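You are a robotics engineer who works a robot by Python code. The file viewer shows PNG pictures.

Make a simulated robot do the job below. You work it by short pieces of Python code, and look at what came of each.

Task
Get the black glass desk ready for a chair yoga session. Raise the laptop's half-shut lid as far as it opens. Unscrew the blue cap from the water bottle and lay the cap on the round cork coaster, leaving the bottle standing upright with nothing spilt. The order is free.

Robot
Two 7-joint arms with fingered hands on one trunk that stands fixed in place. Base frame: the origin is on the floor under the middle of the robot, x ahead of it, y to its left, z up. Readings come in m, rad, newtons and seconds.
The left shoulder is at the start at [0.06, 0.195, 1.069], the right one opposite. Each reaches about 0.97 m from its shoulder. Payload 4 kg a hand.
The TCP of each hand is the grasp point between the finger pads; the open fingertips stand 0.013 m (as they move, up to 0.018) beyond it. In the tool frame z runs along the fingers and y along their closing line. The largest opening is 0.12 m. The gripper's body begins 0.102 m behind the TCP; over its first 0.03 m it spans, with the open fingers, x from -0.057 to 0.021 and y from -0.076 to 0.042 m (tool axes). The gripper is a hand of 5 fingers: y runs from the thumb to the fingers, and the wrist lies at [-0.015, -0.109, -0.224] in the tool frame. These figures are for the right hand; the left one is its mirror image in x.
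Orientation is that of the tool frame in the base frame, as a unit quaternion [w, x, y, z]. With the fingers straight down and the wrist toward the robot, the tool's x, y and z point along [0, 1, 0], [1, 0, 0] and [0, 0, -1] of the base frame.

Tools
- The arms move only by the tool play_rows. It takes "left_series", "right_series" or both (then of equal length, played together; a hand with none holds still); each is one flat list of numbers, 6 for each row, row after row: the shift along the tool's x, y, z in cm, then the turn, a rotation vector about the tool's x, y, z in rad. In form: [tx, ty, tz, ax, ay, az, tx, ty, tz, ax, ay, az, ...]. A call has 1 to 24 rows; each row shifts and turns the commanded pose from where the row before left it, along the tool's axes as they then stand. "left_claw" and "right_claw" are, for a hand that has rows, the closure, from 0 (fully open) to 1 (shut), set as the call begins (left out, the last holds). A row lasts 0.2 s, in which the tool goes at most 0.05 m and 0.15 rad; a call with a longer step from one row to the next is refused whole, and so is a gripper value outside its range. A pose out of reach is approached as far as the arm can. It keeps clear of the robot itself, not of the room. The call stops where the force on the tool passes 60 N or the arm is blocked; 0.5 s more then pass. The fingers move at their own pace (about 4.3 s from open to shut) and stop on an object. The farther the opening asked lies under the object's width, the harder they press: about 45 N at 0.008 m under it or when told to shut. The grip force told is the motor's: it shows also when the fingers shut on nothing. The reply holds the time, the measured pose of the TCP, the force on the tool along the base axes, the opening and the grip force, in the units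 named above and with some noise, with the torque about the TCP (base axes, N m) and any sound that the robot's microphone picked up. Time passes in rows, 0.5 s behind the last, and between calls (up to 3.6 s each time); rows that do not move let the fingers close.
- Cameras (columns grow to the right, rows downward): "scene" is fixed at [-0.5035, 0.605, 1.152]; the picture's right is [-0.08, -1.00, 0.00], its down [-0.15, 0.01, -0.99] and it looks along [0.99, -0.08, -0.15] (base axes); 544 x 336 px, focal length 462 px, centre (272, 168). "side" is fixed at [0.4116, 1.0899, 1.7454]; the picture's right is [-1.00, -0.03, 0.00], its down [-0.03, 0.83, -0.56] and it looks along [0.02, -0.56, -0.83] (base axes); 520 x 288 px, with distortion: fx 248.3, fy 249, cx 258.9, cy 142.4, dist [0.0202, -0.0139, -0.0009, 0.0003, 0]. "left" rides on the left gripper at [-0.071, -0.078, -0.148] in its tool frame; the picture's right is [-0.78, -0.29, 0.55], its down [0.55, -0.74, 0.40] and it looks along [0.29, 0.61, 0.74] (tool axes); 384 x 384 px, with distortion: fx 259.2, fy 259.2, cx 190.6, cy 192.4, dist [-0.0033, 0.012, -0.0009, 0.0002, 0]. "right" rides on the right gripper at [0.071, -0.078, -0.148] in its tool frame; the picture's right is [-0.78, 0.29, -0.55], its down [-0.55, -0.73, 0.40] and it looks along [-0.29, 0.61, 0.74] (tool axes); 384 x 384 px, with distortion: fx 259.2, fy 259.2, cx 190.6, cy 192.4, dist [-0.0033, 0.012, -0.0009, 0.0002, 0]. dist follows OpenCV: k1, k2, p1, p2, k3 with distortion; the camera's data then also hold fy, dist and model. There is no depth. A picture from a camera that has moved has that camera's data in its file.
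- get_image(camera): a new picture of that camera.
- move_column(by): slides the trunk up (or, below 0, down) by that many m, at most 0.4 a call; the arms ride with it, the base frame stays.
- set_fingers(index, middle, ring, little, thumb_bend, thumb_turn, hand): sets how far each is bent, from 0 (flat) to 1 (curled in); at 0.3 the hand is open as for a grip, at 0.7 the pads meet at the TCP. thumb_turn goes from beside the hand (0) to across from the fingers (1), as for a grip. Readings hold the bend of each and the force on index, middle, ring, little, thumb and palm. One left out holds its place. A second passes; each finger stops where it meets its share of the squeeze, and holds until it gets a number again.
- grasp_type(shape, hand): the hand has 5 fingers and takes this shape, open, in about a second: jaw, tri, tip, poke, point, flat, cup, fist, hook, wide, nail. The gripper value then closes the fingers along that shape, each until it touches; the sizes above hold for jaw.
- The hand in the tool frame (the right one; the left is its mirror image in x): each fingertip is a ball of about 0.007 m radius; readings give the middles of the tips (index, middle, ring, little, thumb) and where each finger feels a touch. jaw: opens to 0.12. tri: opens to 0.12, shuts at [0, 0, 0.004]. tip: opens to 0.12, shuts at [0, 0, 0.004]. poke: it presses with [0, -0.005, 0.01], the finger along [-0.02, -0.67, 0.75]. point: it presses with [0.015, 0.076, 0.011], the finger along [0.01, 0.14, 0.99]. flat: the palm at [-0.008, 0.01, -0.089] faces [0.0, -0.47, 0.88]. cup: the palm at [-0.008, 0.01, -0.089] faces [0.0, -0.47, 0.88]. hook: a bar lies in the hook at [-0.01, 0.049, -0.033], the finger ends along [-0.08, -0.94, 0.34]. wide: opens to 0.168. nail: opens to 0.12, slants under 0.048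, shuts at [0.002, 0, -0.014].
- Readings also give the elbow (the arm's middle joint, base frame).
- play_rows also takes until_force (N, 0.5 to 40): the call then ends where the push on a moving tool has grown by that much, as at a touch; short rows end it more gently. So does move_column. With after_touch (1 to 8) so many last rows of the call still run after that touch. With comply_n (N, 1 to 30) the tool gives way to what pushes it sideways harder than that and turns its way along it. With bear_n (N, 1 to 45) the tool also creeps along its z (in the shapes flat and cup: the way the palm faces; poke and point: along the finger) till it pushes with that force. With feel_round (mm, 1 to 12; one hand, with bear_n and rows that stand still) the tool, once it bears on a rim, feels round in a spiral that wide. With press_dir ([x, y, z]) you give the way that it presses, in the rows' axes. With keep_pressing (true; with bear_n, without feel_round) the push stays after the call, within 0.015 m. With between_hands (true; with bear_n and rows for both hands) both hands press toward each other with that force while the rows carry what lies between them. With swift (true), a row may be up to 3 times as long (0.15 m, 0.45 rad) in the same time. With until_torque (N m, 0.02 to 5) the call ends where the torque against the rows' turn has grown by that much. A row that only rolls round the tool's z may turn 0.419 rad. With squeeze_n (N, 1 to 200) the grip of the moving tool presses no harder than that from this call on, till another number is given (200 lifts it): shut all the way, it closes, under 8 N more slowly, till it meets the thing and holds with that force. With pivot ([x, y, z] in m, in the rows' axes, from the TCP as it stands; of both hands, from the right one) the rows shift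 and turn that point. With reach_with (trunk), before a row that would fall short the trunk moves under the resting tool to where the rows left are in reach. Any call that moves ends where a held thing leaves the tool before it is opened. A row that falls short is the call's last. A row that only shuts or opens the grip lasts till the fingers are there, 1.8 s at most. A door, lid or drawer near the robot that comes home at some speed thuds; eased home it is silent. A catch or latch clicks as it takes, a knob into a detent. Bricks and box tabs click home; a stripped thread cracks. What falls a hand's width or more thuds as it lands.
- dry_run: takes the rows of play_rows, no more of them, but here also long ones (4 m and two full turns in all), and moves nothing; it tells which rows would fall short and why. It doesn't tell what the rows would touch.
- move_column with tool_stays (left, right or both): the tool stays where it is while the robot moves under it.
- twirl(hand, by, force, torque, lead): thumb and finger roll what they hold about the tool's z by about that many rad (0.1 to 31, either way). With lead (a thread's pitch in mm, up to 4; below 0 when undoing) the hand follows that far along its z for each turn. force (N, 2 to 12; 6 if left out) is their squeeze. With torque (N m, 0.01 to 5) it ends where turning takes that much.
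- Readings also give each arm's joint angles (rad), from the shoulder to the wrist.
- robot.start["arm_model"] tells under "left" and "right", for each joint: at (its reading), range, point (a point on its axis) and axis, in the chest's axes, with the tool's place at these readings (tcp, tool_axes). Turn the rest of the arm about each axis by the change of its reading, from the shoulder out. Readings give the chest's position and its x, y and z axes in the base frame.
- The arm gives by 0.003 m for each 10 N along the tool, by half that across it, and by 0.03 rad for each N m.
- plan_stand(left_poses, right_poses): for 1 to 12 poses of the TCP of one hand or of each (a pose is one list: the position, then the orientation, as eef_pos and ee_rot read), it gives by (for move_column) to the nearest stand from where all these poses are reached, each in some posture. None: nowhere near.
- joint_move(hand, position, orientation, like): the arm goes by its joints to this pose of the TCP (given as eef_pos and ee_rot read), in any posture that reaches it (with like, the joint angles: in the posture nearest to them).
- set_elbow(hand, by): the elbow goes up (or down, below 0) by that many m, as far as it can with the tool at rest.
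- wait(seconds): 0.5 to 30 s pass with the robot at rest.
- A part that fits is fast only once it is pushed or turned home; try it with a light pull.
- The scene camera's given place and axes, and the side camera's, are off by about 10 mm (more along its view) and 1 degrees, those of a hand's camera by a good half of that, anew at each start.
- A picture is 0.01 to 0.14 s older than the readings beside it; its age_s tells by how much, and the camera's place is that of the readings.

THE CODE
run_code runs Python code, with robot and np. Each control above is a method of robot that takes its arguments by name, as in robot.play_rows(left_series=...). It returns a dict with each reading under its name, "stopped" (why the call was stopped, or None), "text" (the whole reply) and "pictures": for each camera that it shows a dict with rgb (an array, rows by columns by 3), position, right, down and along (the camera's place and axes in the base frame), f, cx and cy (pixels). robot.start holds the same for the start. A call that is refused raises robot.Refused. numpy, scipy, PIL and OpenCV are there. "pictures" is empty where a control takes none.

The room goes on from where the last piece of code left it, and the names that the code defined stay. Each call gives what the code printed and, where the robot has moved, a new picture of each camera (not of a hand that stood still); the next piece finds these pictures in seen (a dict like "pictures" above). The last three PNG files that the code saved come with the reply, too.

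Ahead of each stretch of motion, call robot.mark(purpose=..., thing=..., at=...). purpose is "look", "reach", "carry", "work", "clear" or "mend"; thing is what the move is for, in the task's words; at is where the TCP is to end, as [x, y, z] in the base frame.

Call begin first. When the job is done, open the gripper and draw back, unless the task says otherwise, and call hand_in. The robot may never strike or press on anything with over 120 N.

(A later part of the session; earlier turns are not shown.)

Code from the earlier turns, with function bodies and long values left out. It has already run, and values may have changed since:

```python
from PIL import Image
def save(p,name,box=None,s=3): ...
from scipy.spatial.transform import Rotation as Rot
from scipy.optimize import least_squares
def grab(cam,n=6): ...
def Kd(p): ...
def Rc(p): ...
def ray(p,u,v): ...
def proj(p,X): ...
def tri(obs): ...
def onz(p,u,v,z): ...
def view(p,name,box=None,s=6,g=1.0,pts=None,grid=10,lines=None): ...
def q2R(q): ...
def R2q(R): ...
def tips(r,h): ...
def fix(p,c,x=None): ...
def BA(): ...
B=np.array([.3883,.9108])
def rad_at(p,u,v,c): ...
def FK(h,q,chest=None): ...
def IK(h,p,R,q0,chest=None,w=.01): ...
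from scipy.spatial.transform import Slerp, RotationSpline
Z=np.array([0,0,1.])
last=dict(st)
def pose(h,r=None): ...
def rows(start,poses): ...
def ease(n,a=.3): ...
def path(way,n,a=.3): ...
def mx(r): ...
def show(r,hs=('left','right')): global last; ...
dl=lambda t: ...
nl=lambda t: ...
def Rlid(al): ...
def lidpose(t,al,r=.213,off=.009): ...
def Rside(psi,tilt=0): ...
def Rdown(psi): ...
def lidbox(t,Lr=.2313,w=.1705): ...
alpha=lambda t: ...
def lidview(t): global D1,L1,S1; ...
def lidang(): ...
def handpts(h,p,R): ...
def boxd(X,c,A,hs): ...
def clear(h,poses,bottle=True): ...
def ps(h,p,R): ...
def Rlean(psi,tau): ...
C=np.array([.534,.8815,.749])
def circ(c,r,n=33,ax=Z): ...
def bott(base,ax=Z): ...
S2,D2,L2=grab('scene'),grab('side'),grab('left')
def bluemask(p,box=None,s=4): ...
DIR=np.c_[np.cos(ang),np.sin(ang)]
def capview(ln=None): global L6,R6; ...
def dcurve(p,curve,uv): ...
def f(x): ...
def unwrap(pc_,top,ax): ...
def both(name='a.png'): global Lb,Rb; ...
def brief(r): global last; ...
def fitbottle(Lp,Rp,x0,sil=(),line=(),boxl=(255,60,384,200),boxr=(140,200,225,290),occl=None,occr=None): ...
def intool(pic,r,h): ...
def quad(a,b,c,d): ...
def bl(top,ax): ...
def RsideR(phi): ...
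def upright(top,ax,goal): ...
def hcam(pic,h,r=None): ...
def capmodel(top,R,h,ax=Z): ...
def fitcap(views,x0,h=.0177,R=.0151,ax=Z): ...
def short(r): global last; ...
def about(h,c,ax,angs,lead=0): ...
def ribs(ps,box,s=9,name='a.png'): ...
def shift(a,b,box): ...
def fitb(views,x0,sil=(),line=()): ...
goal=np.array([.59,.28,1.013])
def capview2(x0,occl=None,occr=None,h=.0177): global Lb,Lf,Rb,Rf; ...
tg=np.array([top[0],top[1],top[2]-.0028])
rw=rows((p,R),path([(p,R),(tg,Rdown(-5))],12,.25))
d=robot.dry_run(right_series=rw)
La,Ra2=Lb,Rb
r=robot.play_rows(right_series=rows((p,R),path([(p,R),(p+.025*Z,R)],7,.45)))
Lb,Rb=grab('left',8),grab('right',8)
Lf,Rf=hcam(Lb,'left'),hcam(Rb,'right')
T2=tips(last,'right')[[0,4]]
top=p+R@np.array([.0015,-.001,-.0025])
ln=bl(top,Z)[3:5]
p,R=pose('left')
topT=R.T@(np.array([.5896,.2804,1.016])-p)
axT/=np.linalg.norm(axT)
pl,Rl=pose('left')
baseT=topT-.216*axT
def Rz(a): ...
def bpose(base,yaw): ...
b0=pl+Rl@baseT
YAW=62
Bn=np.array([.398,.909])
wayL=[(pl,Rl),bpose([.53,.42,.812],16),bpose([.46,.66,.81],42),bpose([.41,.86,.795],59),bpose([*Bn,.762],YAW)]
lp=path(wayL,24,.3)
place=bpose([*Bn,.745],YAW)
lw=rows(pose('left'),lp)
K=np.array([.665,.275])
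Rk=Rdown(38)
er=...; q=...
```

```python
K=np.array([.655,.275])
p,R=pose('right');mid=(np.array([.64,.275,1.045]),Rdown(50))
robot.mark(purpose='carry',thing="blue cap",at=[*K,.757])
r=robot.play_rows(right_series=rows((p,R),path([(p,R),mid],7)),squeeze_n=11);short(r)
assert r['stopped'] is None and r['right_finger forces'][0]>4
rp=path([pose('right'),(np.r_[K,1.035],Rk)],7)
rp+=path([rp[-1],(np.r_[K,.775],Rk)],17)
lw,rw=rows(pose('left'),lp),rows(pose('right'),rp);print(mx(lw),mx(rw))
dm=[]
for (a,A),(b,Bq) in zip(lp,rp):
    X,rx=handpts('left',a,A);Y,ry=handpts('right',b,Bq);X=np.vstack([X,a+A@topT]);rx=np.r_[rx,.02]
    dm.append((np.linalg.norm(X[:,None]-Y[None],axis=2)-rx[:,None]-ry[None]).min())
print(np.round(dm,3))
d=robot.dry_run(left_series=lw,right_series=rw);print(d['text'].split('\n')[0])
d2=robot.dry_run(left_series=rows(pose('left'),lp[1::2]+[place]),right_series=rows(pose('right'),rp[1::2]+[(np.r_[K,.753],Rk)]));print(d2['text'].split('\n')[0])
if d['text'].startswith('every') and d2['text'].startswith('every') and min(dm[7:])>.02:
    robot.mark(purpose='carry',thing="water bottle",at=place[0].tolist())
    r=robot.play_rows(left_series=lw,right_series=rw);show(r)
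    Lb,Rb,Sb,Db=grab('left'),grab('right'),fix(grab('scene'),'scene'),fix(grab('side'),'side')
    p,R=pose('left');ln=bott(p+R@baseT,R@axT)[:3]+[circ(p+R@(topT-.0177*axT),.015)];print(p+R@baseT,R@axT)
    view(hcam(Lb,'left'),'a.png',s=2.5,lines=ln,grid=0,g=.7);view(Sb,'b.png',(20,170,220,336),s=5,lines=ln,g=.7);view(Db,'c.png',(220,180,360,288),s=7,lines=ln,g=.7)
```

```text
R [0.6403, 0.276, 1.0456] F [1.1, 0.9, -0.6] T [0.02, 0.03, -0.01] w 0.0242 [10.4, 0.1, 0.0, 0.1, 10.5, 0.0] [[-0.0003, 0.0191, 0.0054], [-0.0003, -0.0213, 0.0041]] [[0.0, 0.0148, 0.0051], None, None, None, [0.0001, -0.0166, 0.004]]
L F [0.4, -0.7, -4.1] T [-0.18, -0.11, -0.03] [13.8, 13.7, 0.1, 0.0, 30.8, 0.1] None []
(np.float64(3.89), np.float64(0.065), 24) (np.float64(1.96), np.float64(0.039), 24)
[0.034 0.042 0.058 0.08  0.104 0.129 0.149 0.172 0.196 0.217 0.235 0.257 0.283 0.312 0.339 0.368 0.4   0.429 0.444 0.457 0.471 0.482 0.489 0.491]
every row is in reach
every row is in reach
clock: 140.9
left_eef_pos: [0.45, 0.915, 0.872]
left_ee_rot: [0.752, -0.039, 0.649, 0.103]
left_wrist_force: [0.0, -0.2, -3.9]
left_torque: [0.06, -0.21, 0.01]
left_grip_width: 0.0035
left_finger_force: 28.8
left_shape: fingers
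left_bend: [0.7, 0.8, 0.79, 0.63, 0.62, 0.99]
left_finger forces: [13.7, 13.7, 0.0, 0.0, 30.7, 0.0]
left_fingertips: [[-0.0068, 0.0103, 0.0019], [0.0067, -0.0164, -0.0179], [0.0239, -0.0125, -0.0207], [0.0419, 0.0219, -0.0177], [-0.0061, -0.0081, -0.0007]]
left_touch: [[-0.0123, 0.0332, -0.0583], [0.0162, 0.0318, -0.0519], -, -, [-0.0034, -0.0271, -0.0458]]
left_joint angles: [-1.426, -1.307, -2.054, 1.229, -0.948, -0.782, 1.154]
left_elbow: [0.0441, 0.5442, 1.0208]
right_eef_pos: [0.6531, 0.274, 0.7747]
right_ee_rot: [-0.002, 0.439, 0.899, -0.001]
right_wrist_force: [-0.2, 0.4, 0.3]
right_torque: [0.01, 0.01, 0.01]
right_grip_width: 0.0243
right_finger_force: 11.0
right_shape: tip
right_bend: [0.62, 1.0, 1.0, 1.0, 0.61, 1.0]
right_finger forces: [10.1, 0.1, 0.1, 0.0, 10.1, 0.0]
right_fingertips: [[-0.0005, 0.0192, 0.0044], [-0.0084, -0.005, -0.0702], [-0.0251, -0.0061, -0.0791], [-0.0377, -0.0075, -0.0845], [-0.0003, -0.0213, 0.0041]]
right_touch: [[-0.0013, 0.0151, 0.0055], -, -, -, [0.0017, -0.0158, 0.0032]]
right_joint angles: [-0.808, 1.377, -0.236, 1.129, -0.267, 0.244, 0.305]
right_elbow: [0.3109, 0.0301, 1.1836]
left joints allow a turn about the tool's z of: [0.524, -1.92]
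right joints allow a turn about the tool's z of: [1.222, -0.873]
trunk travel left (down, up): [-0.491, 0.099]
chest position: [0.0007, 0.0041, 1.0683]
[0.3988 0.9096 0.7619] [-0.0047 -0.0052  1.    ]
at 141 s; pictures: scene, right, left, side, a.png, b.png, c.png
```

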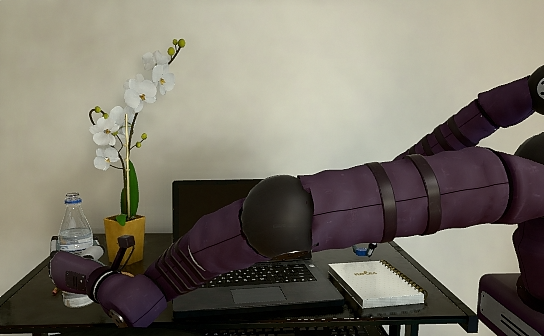

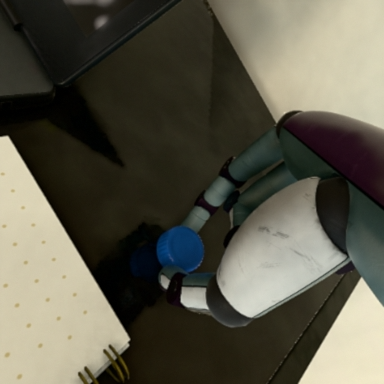

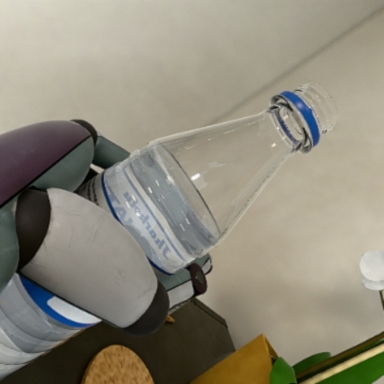

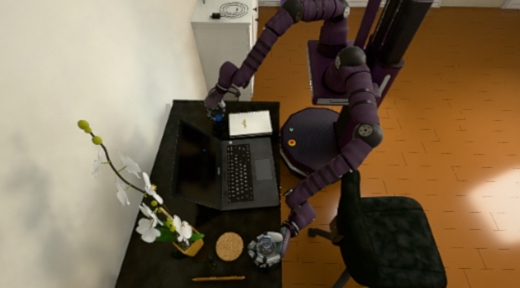

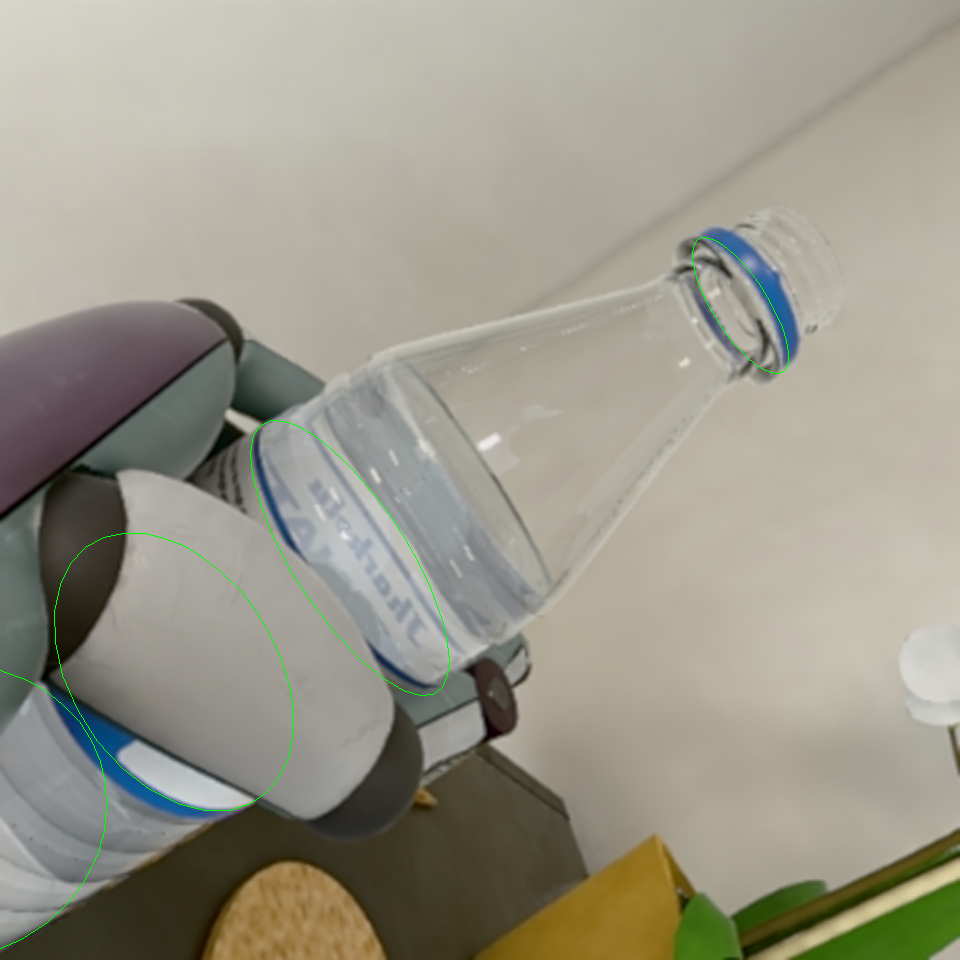

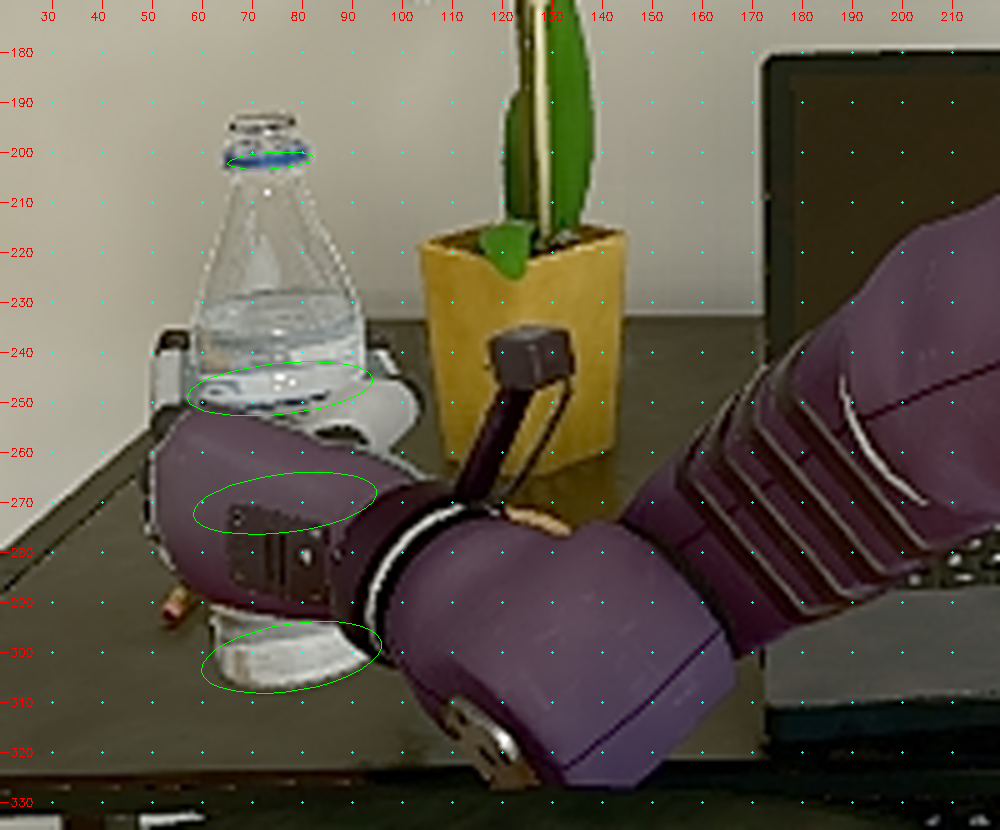

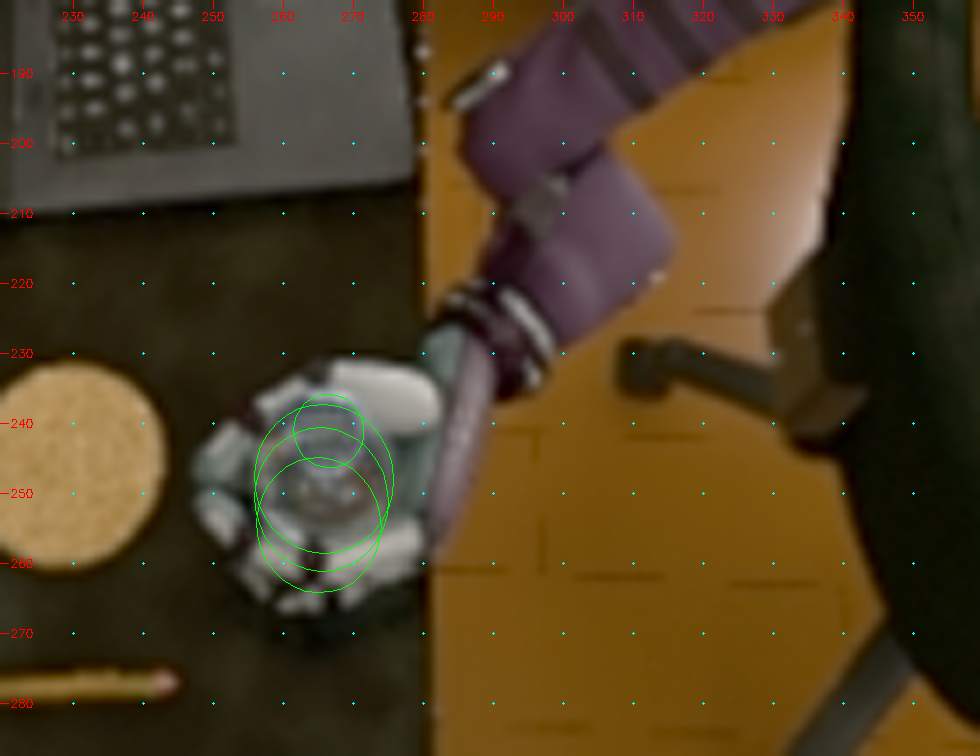

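```python
def down(h,steps,f):
    p,R=pose(h);rw=rows((p,R),[(p-s_*Z,R) for s_ in np.cumsum(steps)])
    return robot.play_rows(**{h+'_series':rw},until_force=f)
robot.mark(purpose='carry',thing="water bottle",at=place[0].tolist())
r=down('left',[.003,.004,.004,.002]+[.0012]*9,4.0);show(r,['left'])
p,R=pose('left');print(p+R@baseT)
robot.mark(purpose='carry',thing="blue cap",at=[*K,.756])
r=down('right',[.003,.004,.004,.003]+[.001]*10,2.0);show(r,['right']);print(r['left_wrist_force'],r['left_torque'])
```

```text
clock: 143.7
left_eef_pos: [0.4494, 0.9155, 0.8549]
left_ee_rot: [0.75, -0.038, 0.652, 0.103]
left_wrist_force: [-0.1, -0.9, -0.3]
left_torque: [0.07, -0.07, 0.03]
left_grip_width: 0.0035
left_finger_force: 28.5
left_shape: fingers
left_bend: [0.7, 0.8, 0.79, 0.63, 0.62, 0.99]
left_finger forces: [13.5, 13.9, 0.1, 0.0, 30.7, 0.0]
left_fingertips: [[-0.0068, 0.0103, 0.0019], [0.0067, -0.0164, -0.0179], [0.0239, -0.0125, -0.0207], [0.0419, 0.0219, -0.0177], [-0.0061, -0.0081, -0.0007]]
left_touch: [[-0.0118, 0.0332, -0.0577], [0.0162, 0.0323, -0.0519], -, -, [-0.0034, -0.0272, -0.0463]]
left_joint angles: [-1.44, -1.344, -2.058, 1.19, -0.983, -0.78, 1.166]
left_elbow: [0.0508, 0.5424, 1.0075]
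left joints allow a turn about the tool's z of: [0.524, -1.745]
trunk travel left (down, up): [-0.491, 0.099]
chest position: [0.0006, 0.0037, 1.0683]
stopped in row 11 (left hand): the force on the tool changed by as much as was asked; the commanded pose now lies on the row's line, as far along as the tool got
[0.3974 0.9102 0.7452]
clock: 146.1
right_eef_pos: [0.6541, 0.2733, 0.757]
right_ee_rot: [-0.002, 0.439, 0.899, -0.001]
right_wrist_force: [0.4, -0.6, 0.7]
right_torque: [0.04, -0.03, 0.01]
right_grip_width: 0.0245
right_finger_force: 11.3
right_shape: tip
right_bend: [0.62, 1.0, 1.0, 1.0, 0.61, 1.0]
right_finger forces: [12.1, 0.0, 0.0, 0.0, 10.6, 0.0]
right_fingertips: [[-0.0005, 0.0192, 0.0044], [-0.0084, -0.005, -0.0702], [-0.0251, -0.0061, -0.0791], [-0.0377, -0.0075, -0.0845], [0.0, -0.0219, 0.0041]]
right_touch: [[0.0004, 0.0149, 0.0057], -, -, -, [0.0002, -0.0157, 0.004]]
right_joint angles: [-0.803, 1.41, -0.239, 1.112, -0.267, 0.227, 0.311]
right_elbow: [0.313, 0.0291, 1.1735]
right joints allow a turn about the tool's z of: [1.047, -0.873]
trunk travel left (down, up): [-0.491, 0.099]
chest position: [0.0005, 0.0038, 1.0683]
stopped in row 9 (right hand): the force on the tool changed by as much as was asked; the commanded pose now lies on the row's line, as far along as the tool got
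[-0.2, -0.2, -1.4] [0.05, -0.14, -0.02]
at 146 s; pictures: scene, right, left, side
```

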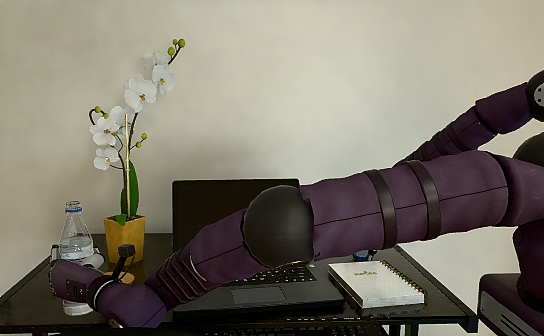

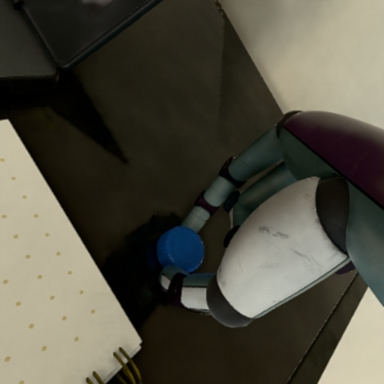

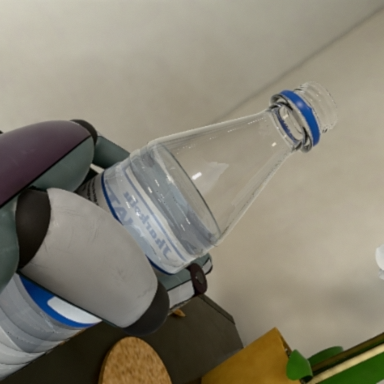

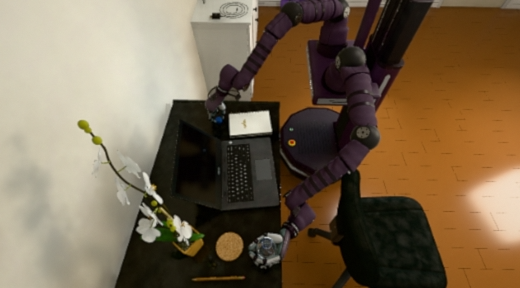

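```python
robot.mark(purpose='clear',thing="water bottle",at=list(last['left_eef_pos']))
r=robot.set_fingers(index=.32,middle=.32,ring=.32,little=.32,thumb_bend=.32,hand='left');show(r,['left'])
p,R=pose('right')
robot.mark(purpose='clear',thing="blue cap",at=(p+.06*Z).tolist())
rw=[0.]*18+rows((p,R),path([(p,R),(p+.06*Z,R)],7,.45))
r=robot.play_rows(right_series=rw,right_claw=.6);brief(r)
Lb,Rb,Sb,Db=grab('left'),grab('right'),fix(grab('scene'),'scene'),fix(grab('side'),'side');rK=dict(last);RK=Rb
ln=bott(np.array([.3974,.9102,.745]))[:4]
view(hcam(Lb,'left'),'a.png',s=2.5,lines=ln,grid=0,g=.7);view(Sb,'b.png',(20,170,220,336),s=5,lines=ln,g=.7);view(Db,'c.png',(220,180,360,288),s=7,lines=ln,g=.7)
```

```text
clock: 148.4
left_eef_pos: [0.4491, 0.915, 0.8565]
left_ee_rot: [0.749, -0.039, 0.653, 0.104]
left_wrist_force: [-0.4, -0.9, -0.9]
left_mean force: [-0.29, -0.8, -0.07]
left_torque: [-0.02, -0.02, 0.04]
left_grip_width: 0.1068
left_finger_force: 0.4
left_shape: fingers
left_bend: [0.32, 0.32, 0.33, 0.4, 0.36, 0.99]
left_finger forces: [0.0, 0.0, 0.1, 0.1, 0.6, 0.0]
left_fingertips: [[-0.0078, 0.065, 0.0017], [0.0206, 0.0636, 0.0072], [0.0318, 0.0633, 0.0002], [0.0421, 0.0545, -0.0122], [0.0029, -0.0567, 0.0041]]
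left_touch: [-, -, -, -, [-0.0034, -0.0258, -0.0696]]
left_joint angles: [-1.436, -1.342, -2.058, 1.199, -0.977, -0.782, 1.161]
left_elbow: [0.0502, 0.5429, 1.0054]
trunk travel left (down, up): [-0.491, 0.099]
chest position: [0.0005, 0.0037, 1.0683]
clock: 151.7
left_eef_pos: [0.4491, 0.915, 0.8565]
left_ee_rot: [0.75, -0.041, 0.653, 0.103]
left_wrist_force: [0.8, -1.2, -1.2]
left_torque: [0.01, 0.01, 0.05]
left_grip_width: 0.0993
left_finger_force: 1.1
left_bend: [0.32, 0.32, 0.32, 0.33, 0.37, 0.97]
left_finger forces: [0.0, 0.1, 0.0, 0.1, 0.6, 0.1]
left_fingertips: [[-0.0078, 0.065, 0.0017], [0.0206, 0.0636, 0.0072], [0.0311, 0.0647, -0.0007], [0.0432, 0.0658, -0.0155], [-0.0047, -0.0491, 0.0062]]
left_touch: [-, -, -, -, [-0.0062, -0.0246, -0.0721]]
right_eef_pos: [0.6537, 0.2732, 0.8192]
right_ee_rot: [-0.002, 0.439, 0.899, -0.001]
right_wrist_force: [0.4, 0.4, -0.3]
right_torque: [0.04, 0.0, -0.02]
right_grip_width: 0.0508
right_finger_force: 0.0
right_bend: [0.54, 0.93, 0.95, 0.96, 0.53, 1.0]
right_finger forces: [0.0, 0.0, 0.1, 0.0, 0.0, 0.1]
right_fingertips: [[-0.0003, 0.0314, 0.0046], [-0.008, -0.0076, -0.0563], [-0.0233, -0.0097, -0.0658], [-0.0375, -0.0105, -0.0732], [0.0006, -0.0321, 0.0043]]
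right joints allow a turn about the tool's z of: [1.222, -0.873]
at 152 s; pictures: scene, right, left, side, a.png, b.png, c.png
```

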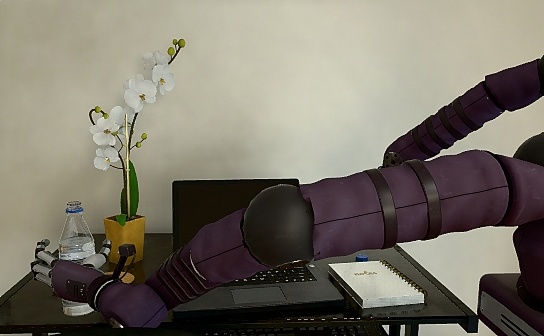

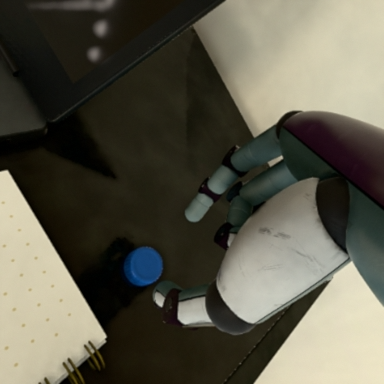

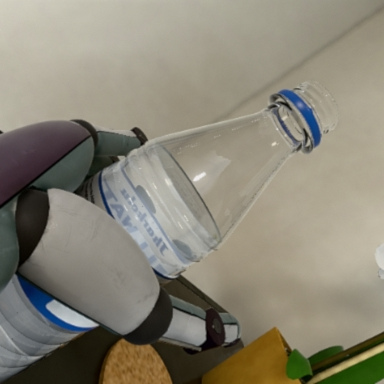

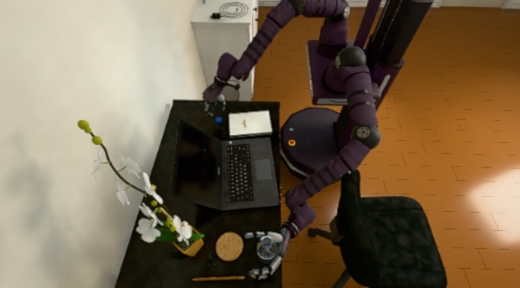

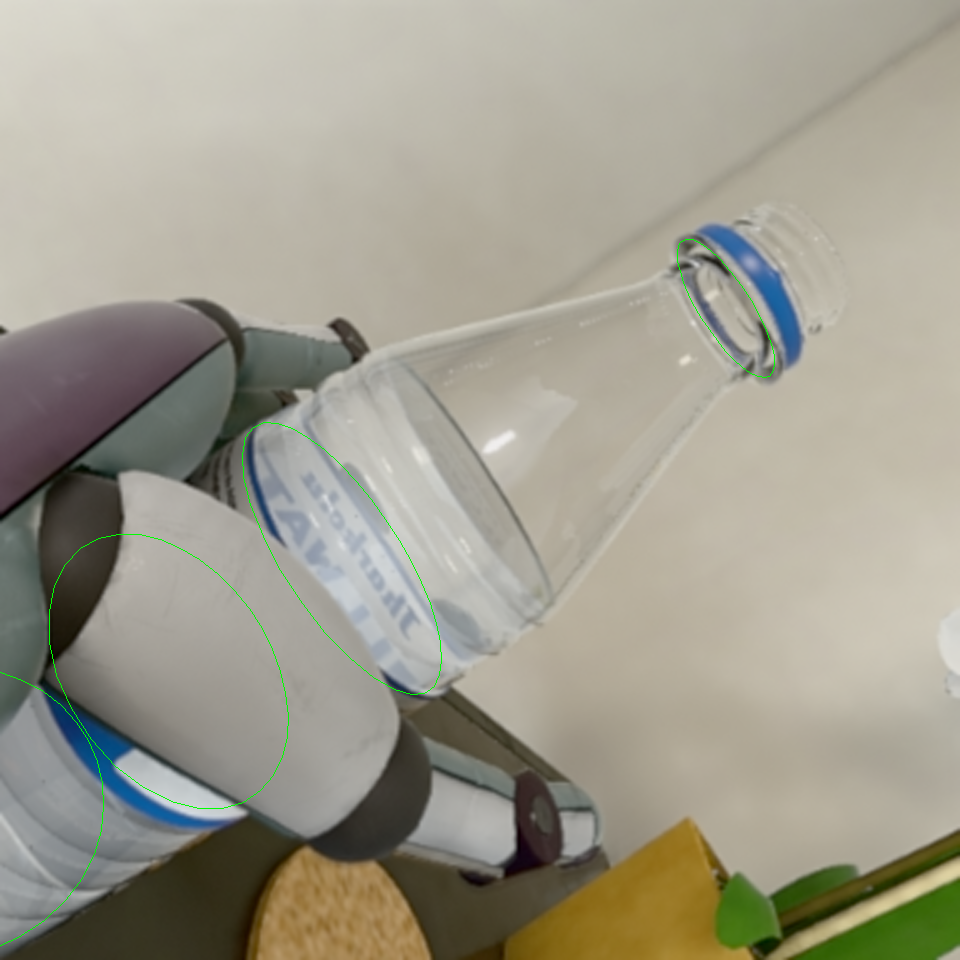

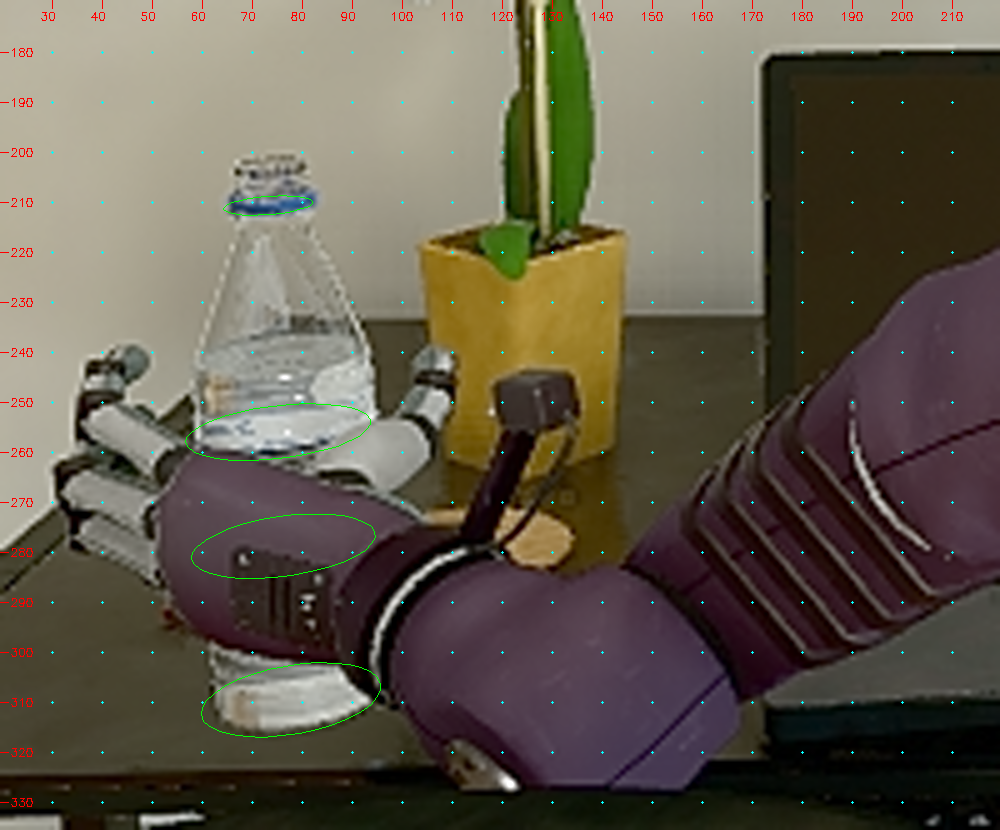

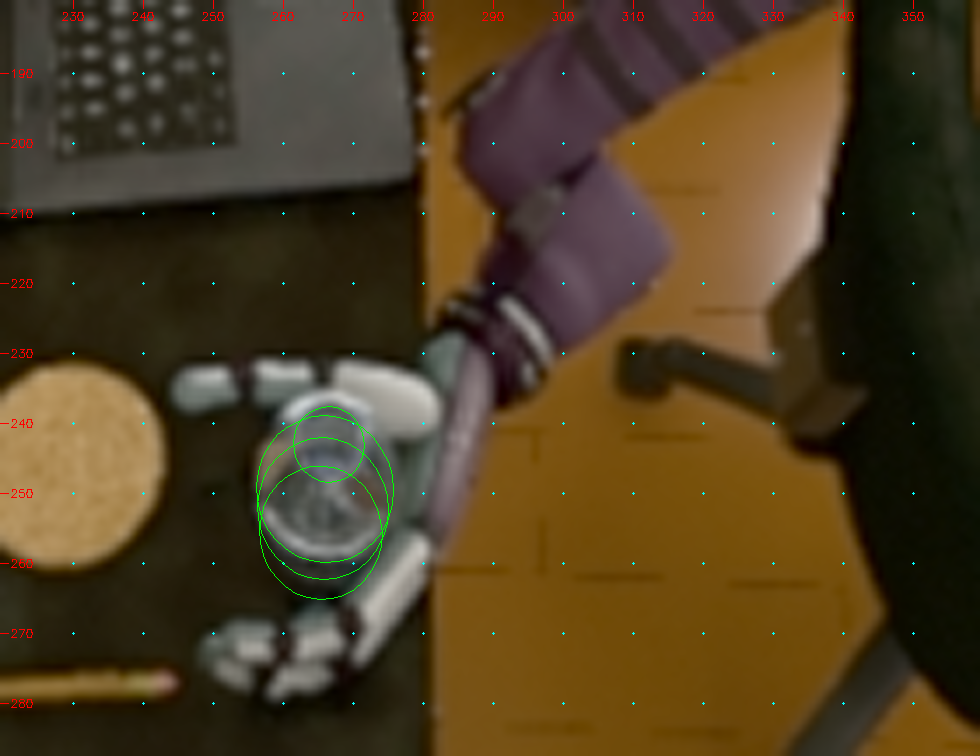

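```python
B=np.array([.398,.9085])
p,R=pose('left');zh=R[:,2]*[1,1,0];zh/=np.linalg.norm(zh);yh=np.cross(Z,zh)
wayL=[(p,R),(p-.016*zh-.005*yh+.002*Z,R),(p-.045*zh-.003*yh+.05*Z,R),(p-.08*zh+.12*Z,R),(p-.095*zh-.01*yh+.17*Z,R)]
lp=[(p,R)]*2+path(wayL,16,.45)
print([clear('left',[w]) ['bottle'] for w in lp],clear('left',lp[4:]))
pr,Rr_=pose('right')
rp=path([(pr,Rr_),(pr+[-.02,-.03,.08],Rr_),(np.array([.5,-.08,1.08]),Rdown(15))],18)
lw,rw=rows((p,R),lp),rows((pr,Rr_),rp);print(mx(lw),mx(rw))
d=robot.dry_run(left_series=lw,right_series=rw);print(d['text'].split('\n')[0]);assert d['text'].startswith('every')
assert clear('left',lp)['chair']>.015
robot.mark(purpose='clear',thing="water bottle",at=lp[-1][0].tolist())
r=robot.play_rows(left_series=lw,right_series=rw,left_claw=0.0);show(r)
Lb,Sb,Db=grab('left'),fix(grab('scene'),'scene'),fix(grab('side'),'side')
ln=bott(np.r_[B,.745])[:4]
view(Sb,'a.png',(20,140,220,336),s=4,lines=ln,g=.7)
RKf=hcam(RK,'right',rK);m=np.vstack(bluemask(RK,(115,240,170,295)))
s=least_squares(lambda x:(proj(RKf,capmodel(np.r_[x,.7575],.0151,.012))@DIR.T).max(0)-(m@DIR.T).max(0),K,x_scale=.001);Kc=s.x;print(Kc,np.std(s.fun))
view(RKf,'b.png',(100,220,200,320),s=7,g=.7,lines=[circ(np.r_[Kc,.7575],.015),circ(np.r_[Kc,.7455],.015)])
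```

```text
[-0.001, -0.001, 0.0, 0.005, 0.008, 0.013, 0.019, 0.02, 0.02, 0.025, 0.031, 0.038, 0.041, 0.041, 0.04, 0.042, 0.043, 0.044] {'lid': 0.169, 'base': 0.056, 'desk': 0.04, 'nb': 0.342, 'chair': 0.023, 'pot': 0.153, 'flower': 0.193, 'bottle': 0.008}
(np.float64(2.05), np.float64(0.0), 18) (np.float64(3.77), np.float64(0.035), 18)
every row is in reach
clock: 155.9
left_eef_pos: [0.3581, 0.8859, 1.0261]
left_ee_rot: [0.75, -0.04, 0.653, 0.102]
left_wrist_force: [0.2, -0.4, 0.3]
left_torque: [-0.04, 0.0, -0.01]
left_grip_width: 0.119
left_finger_force: 0.0
left_shape: jaw
left_bend: [0.3, 0.3, 0.3, 0.3, 0.29, 0.97]
left_finger forces: [0.1, 0.0, 0.0, 0.1, 0.1, 0.0]
left_fingertips: [[-0.0064, 0.0665, 0.0041], [0.0115, 0.0668, 0.0039], [0.0275, 0.0687, -0.0003], [0.0434, 0.0691, -0.0175], [0.0002, -0.0674, 0.0017]]
left_joint angles: [-1.051, -0.92, -1.909, 1.691, -0.73, -0.773, 1.15]
left_elbow: [-0.0516, 0.5164, 1.1669]
right_eef_pos: [0.5004, -0.0787, 1.0794]
right_ee_rot: [0.0, 0.609, 0.793, -0.001]
right_wrist_force: [0.3, 0.1, -0.7]
right_torque: [0.0, -0.01, 0.0]
right_grip_width: 0.0508
right_finger_force: 0.0
right_shape: tip
right_bend: [0.54, 0.93, 0.95, 0.96, 0.53, 1.0]
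right_finger forces: [0.0, 0.0, 0.0, 0.1, 0.0, 0.1]
right_fingertips: [[-0.0003, 0.0314, 0.0046], [-0.008, -0.0076, -0.0563], [-0.0233, -0.0097, -0.0658], [-0.0375, -0.0105, -0.0732], [0.0006, -0.0321, 0.0043]]
right_joint angles: [-1.908, 0.161, -1.433, 2.217, -0.565, 0.476, 0.592]
right_elbow: [0.074, -0.2462, 1.4188]
left joints allow a turn about the tool's z of: [1.745, -2.443]
right joints allow a turn about the tool's z of: [0.873, -1.222]
trunk travel left (down, up): [-0.491, 0.099]
chest position: [0.001, 0.0029, 1.0695]
[0.654 0.272] 0.23320584546280626
at 156 s; pictures: scene, right, left, side, a.png, b.png
```

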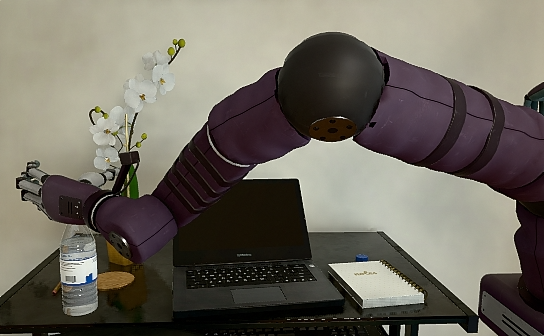

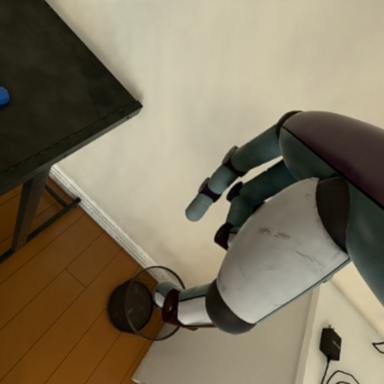

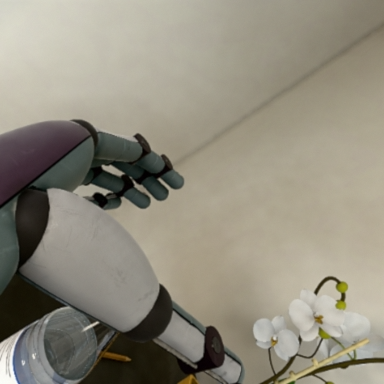

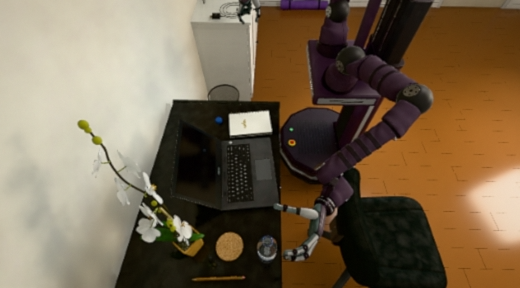

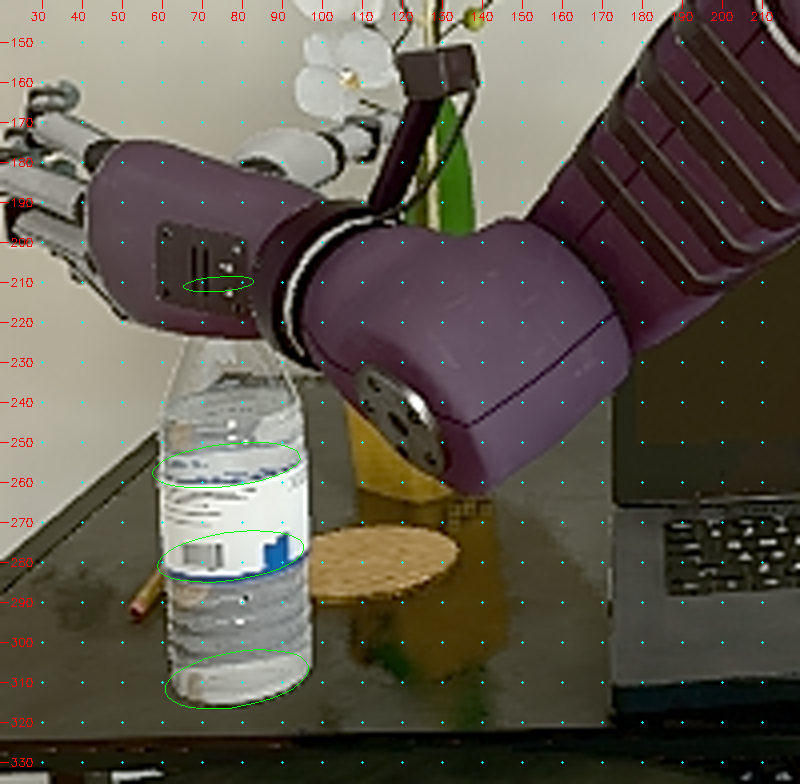

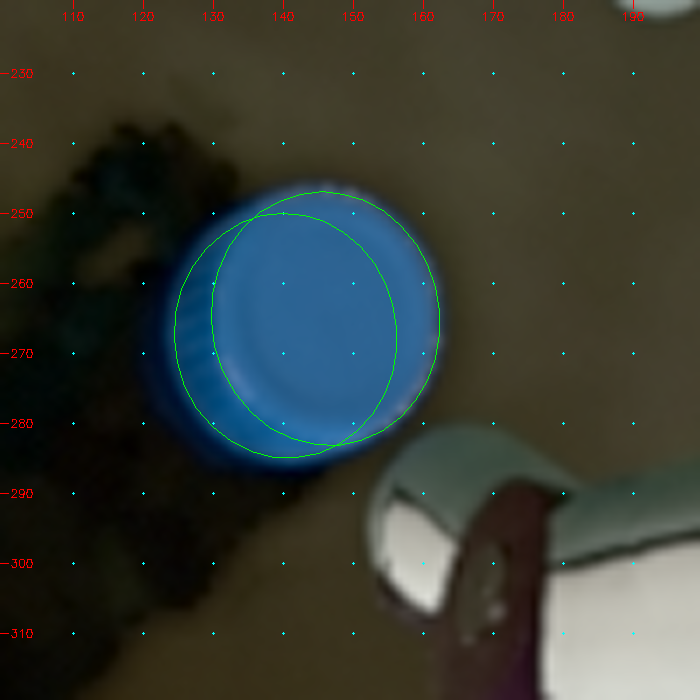

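```python
B=np.array([.398,.906])
_hp=handpts
def handpts(h,p,R):
    pts=[[0,y,z,.009] for y,z in [(.03,.004),(.043,-.018),(.05,-.045),(.03,-.085)]]
    for x in (.009,.026,.045):
        for y,z in [(.025,-.04-.25*(x-.009)),(-.003,-.034-.3*(x-.009)),(.025,-.095),(-.01,-.12)]: pts.append([x,y,z,.011])
    for y,z,rr in [(-.032,.003,.009),(-.038,-.025,.011),(-.038,-.06,.018),(-.035,-.09,.022)]: pts.append([0,y,z,rr])
    pts+=[[.015,-.05,-.15,.04],[.015,-.085,-.19,.05],[.015,-.109,-.224,.06],[-.071,-.078,-.148,.025]]
    pts=np.array(pts)
    if h=='right': pts[:,0]*=-1
    return p+pts[:,:3]@R.T,pts[:,3]
def tippose(c,R): return np.array(c)-R@np.array([0,0,.0038]),R
for tau,a,b in [(-30,45,95),(-35,45,100),(-35,45,110),(-42,50,105),(38,-30,5),(45,-35,5)]:
    pk=tippose([*Kc,.753],Rlean(a,tau));pc_=tippose([C[0]-.003,C[1]-.005,.758],Rlean(b,tau))
    seq=[(np.array([.42,.62,1.0]),Slerp([0,1],Rot.from_matrix([pose('left')[1],pk[1]]))(.4).as_matrix()),(pk[0]+[-.06,.06,.14],pk[1]),pk,(pk[0]+[-.04,.02,.07],pk[1]),(np.array([.53,.55,.84]),Rlean((a+b)/2,tau)),(pc_[0]+.05*Z,pc_[1]),pc_]
    print(tau,a,b,robot.dry_run(left_series=rows(pose('left'),seq))['text'].split('\n')[0]);print('   ',clear('left',[pk]),clear('left',[pc_]))
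```

```text
-30 45 95 every row is in reach
    {'lid': 0.057, 'base': 0.064, 'desk': -0.001, 'nb': -0.005, 'chair': 0.398, 'pot': 0.457, 'flower': 0.51, 'bottle': 0.549} {'lid': 0.093, 'base': 0.085, 'desk': 0.004, 'nb': 0.357, 'chair': 0.247, 'pot': 0.068, 'flower': 0.105, 'bottle': 0.001}
-35 45 100 every row is in reach
    {'lid': 0.052, 'base': 0.058, 'desk': -0.001, 'nb': -0.007, 'chair': 0.379, 'pot': 0.453, 'flower': 0.509, 'bottle': 0.538} {'lid': 0.091, 'base': 0.084, 'desk': 0.004, 'nb': 0.34, 'chair': 0.238, 'pot': 0.065, 'flower': 0.113, 'bottle': -0.002}
-35 45 110 every row is in reach
    {'lid': 0.052, 'base': 0.058, 'desk': -0.001, 'nb': -0.007, 'chair': 0.379, 'pot': 0.453, 'flower': 0.509, 'bottle': 0.538} {'lid': 0.087, 'base': 0.081, 'desk': 0.004, 'nb': 0.323, 'chair': 0.261, 'pot': 0.059, 'flower': 0.104, 'bottle': 0.009}
-42 50 105 every row is in reach
    {'lid': 0.052, 'base': 0.05, 'desk': -0.001, 'nb': -0.011, 'chair': 0.363, 'pot': 0.454, 'flower': 0.524, 'bottle': 0.533} {'lid': 0.089, 'base': 0.079, 'desk': 0.004, 'nb': 0.319, 'chair': 0.223, 'pot': 0.062, 'flower': 0.127, 'bottle': -0.001}
38 -30 5 left hand would fall short: row 6, 7 (row 6: joint 3, 7 at its end (1 is at the shoulder); short by 0.118 m and 0.105 rad; another posture of the arm reaches the last pose; with reach_with the robot looks for a place from which the rows are in reach)
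    {'lid': 0.113, 'base': 0.113, 'desk': -0.001, 'nb': 0.001, 'chair': 0.447, 'pot': 0.523, 'flower': 0.568, 'bottle': 0.617} {'lid': 0.076, 'base': 0.046, 'desk': 0.004, 'nb': 0.322, 'chair': 0.264, 'pot': 0.018, 'flower': 0.108, 'bottle': 0.064}
45 -35 5 left hand would fall short: row 6, 7 (row 6: joint 3, 7 at its end (1 is at the shoulder); short by 0.047 m and 0.052 rad; another posture of the arm reaches the last pose; with reach_with the robot looks for a place from which the rows are in reach)
    {'lid': 0.111, 'base': 0.111, 'desk': -0.001, 'nb': -0.001, 'chair': 0.434, 'pot': 0.521, 'flower': 0.584, 'bottle': 0.615} {'lid': 0.066, 'base': 0.027, 'desk': 0.004, 'nb': 0.311, 'chair': 0.26, 'pot': 0.017, 'flower': 0.115, 'bottle': 0.064}
at 156 s; pictures: scene, side
```

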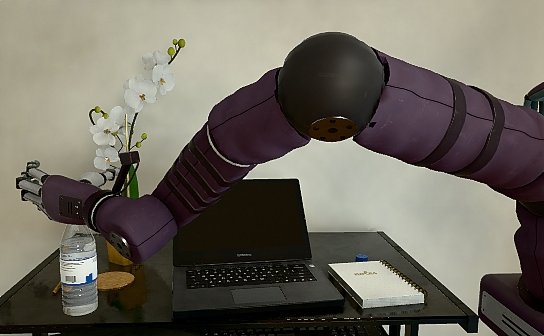

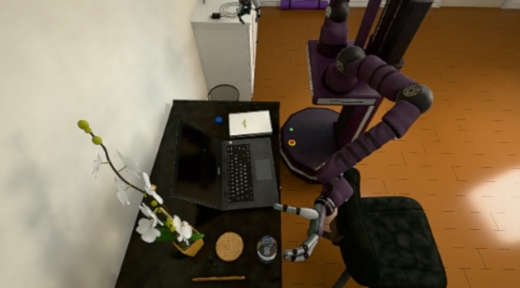

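```python
Ct=np.array([C[0]+.002,C[1]-.010])
for tau in (-18,-24,-30):
  for b in (100,115,130,145):
    a=25
    pk=tippose([*Kc,.753],Rlean(a,tau));pc_=tippose([*Ct,.756],Rlean(b,tau))
    seq=[(np.array([.42,.62,1.0]),Slerp([0,1],Rot.from_matrix([pose('left')[1],pk[1]]))(.4).as_matrix()),(pk[0]+[-.06,.06,.14],pk[1]),pk,(pk[0]+[-.04,.02,.07],pk[1]),(np.array([.53,.55,.84]),Rlean((a+b)/2,tau)),(pc_[0]+.04*Z,pc_[1]),pc_]
    c1,c2=clear('left',[pk]),clear('left',[pc_,seq[-2]])
    print(tau,b,robot.dry_run(left_series=rows(pose('left'),seq))['text'].split('\n')[0][:140],'|',c1['nb'],c1['lid'],{k:c2[k] for k in('lid','pot','flower','bottle')})
```

```text
-18 100 left hand would fall short: row 2 (row 2: joint 3 at its end (1 is at the shoulder); short by 0.065 m and 0.209 rad; another posture of the  | 0.006 0.056 {'lid': 0.082, 'pot': 0.048, 'flower': 0.063, 'bottle': 0.021}
-18 115 left hand would fall short: row 2 (row 2: joint 3 at its end (1 is at the shoulder); short by 0.065 m and 0.209 rad; another posture of the  | 0.006 0.056 {'lid': 0.076, 'pot': 0.037, 'flower': 0.044, 'bottle': 0.031}
-18 130 left hand would fall short: row 2, 6, 7 (row 2: joint 3 at its end (1 is at the shoulder); short by 0.065 m and 0.209 rad; the last pose is  | 0.006 0.056 {'lid': 0.075, 'pot': 0.033, 'flower': 0.025, 'bottle': 0.047}
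-18 145 left hand would fall short: row 2, 6, 7 (row 2: joint 3 at its end (1 is at the shoulder); short by 0.065 m and 0.209 rad; no clear posture  | 0.006 0.056 {'lid': 0.064, 'pot': 0.032, 'flower': 0.005, 'bottle': 0.048}
-24 100 left hand would fall short: row 2, 3 (row 2: joint 1, 3 at its end (1 is at the shoulder); short by 0.049 m and 0.157 rad; another posture o | 0.005 0.048 {'lid': 0.083, 'pot': 0.06, 'flower': 0.075, 'bottle': 0.015}
-24 115 left hand would fall short: row 2, 3 (row 2: joint 1, 3 at its end (1 is at the shoulder); short by 0.049 m and 0.157 rad; another posture o | 0.005 0.048 {'lid': 0.079, 'pot': 0.047, 'flower': 0.058, 'bottle': 0.027}
-24 130 left hand would fall short: row 2, 3 (row 2: joint 1, 3 at its end (1 is at the shoulder); short by 0.049 m and 0.157 rad; another posture o | 0.005 0.048 {'lid': 0.075, 'pot': 0.038, 'flower': 0.04, 'bottle': 0.046}
-24 145 left hand would fall short: row 2, 3, 6, 7 (row 2: joint 1, 3 at its end (1 is at the shoulder); short by 0.049 m and 0.157 rad; no clear po | 0.005 0.048 {'lid': 0.067, 'pot': 0.034, 'flower': 0.021, 'bottle': 0.046}
-30 100 left hand would fall short: row 2, 3 (row 2: joint 1, 3 at its end (1 is at the shoulder); short by 0.027 m and 0.07 rad; another posture of | 0.003 0.04 {'lid': 0.083, 'pot': 0.06, 'flower': 0.089, 'bottle': 0.009}
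-30 115 left hand would fall short: row 2, 3 (row 2: joint 1, 3 at its end (1 is at the shoulder); short by 0.027 m and 0.07 rad; another posture of | 0.003 0.04 {'lid': 0.079, 'pot': 0.052, 'flower': 0.073, 'bottle': 0.024}
-30 130 left hand would fall short: row 2, 3 (row 2: joint 1, 3 at its end (1 is at the shoulder); short by 0.027 m and 0.07 rad; another posture of | 0.003 0.04 {'lid': 0.073, 'pot': 0.045, 'flower': 0.056, 'bottle': 0.046}
-30 145 left hand would fall short: row 2, 3, 7 (row 2: joint 1, 3 at its end (1 is at the shoulder); short by 0.027 m and 0.07 rad; another posture | 0.003 0.04 {'lid': 0.068, 'pot': 0.036, 'flower': 0.038, 'bottle': 0.045}
at 156 s; pictures: scene, side
```

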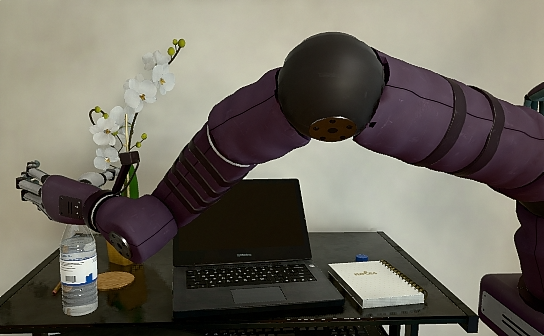

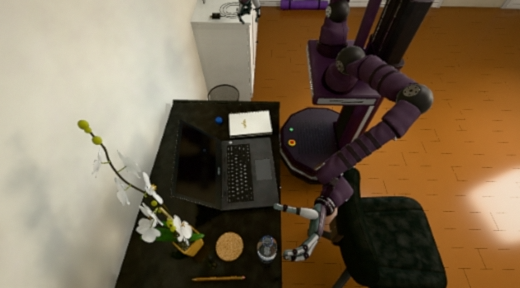

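```python
TAU=-30;pk=tippose([*Kc,.753],Rlean(46,TAU));pcs=tippose([*Ct,.757],Rlean(130,TAU))
p,R=pose('left');sl=Slerp([0,1],Rot.from_matrix([R,pk[1]]))
wayL=[(p,R),(np.array([.365,.78,1.03]),sl(.1).as_matrix()),(np.array([.45,.58,1.0]),sl(.45).as_matrix()),(pk[0]+[-.04,.035,.11],sl(.95).as_matrix()),(pk[0]+.028*Z,pk[1])]
lp=path(wayL,24,.25);lw=rows((p,R),lp);print(mx(lw),clear('left',lp))
d=robot.dry_run(left_series=lw);print(d['text'].split('\n')[0])
d2=robot.dry_run(left_series=rows((p,R),lp[1::2]+[pk,(pk[0]+[-.04,.02,.07],pk[1]),(np.array([.53,.55,.84]),Rlean(90,TAU)),(pcs[0]+.04*Z,pcs[1]),pcs]));print(d2['text'].split('\n')[0])
if d['text'].startswith('every') and d2['text'].startswith('every') and min(clear('left',lp).values())>.012:
    robot.mark(purpose='reach',thing="blue cap",at=pk[0].tolist())
    r=robot.grasp_type(shape='tip',hand='left');short(r)
    r=robot.play_rows(left_series=rows(pose('left'),lp),left_claw=.6);show(r,['left']);print(lp[-1][0])
    Lb=grab('left',8);Lf=hcam(Lb,'left');Sb,Db=fix(grab('scene'),'scene'),fix(grab('side'),'side')
    ln=[circ(np.r_[Kc,.7575],.015),circ(np.r_[Kc,.7455],.015)];T2=tips(last,'left')[[0,4]]
    view(Lf,'a.png',(140,180,290,330),s=6,g=.7,lines=ln,pts=T2);view(Sb,'b.png',(300,190,430,290),s=7,g=.6,lines=ln,pts=T2)
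```

```text
(np.float64(4.2), np.float64(0.092), 24) {'lid': 0.066, 'base': 0.074, 'desk': 0.027, 'nb': 0.02, 'chair': 0.095, 'pot': 0.274, 'flower': 0.2, 'bottle': 0.058}
every row is in reach
every row is in reach
R [0.5005, -0.0785, 1.0797] F [0.2, 0.9, -0.2] T [0.0, -0.02, 0.0] w 0.0508 [0.1, 0.0, 0.1, 0.0, 0.1, 0.1] [[-0.0003, 0.0314, 0.0046], [0.0006, -0.0321, 0.0043]] None
L F [-0.2, 0.6, 0.0] T [0.01, 0.03, 0.03] [0.1, 0.0, 0.0, 0.1, 0.0, 0.0] None []
clock: 162.3
left_eef_pos: [0.6534, 0.274, 0.7821]
left_ee_rot: [0.239, 0.364, 0.895, -0.093]
left_wrist_force: [0.9, 0.5, 0.1]
left_torque: [-0.01, 0.01, -0.02]
left_grip_width: 0.0481
left_finger_force: 0.0
left_shape: tip
left_bend: [0.54, 0.93, 0.95, 0.96, 0.54, 1.0]
left_finger forces: [0.0, 0.0, 0.0, 0.0, 0.0, 0.0]
left_fingertips: [[-0.0001, 0.0317, 0.0051], [0.0095, -0.0073, -0.0555], [0.0234, -0.009, -0.0661], [0.0372, -0.0102, -0.0731], [-0.0005, -0.032, 0.0051]]
left_joint angles: [-2.07, -1.091, -2.009, 1.866, 0.82, -0.899, -1.042]
left_elbow: [0.2402, 0.4956, 1.1185]
left joints allow a turn about the tool's z of: [3.665, -1.396]
trunk travel left (down, up): [-0.491, 0.099]
chest position: [0.001, -0.0005, 1.0694]
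[0.6526 0.2733 0.7843]
at 162 s; pictures: scene, left, side, a.png, b.png
```

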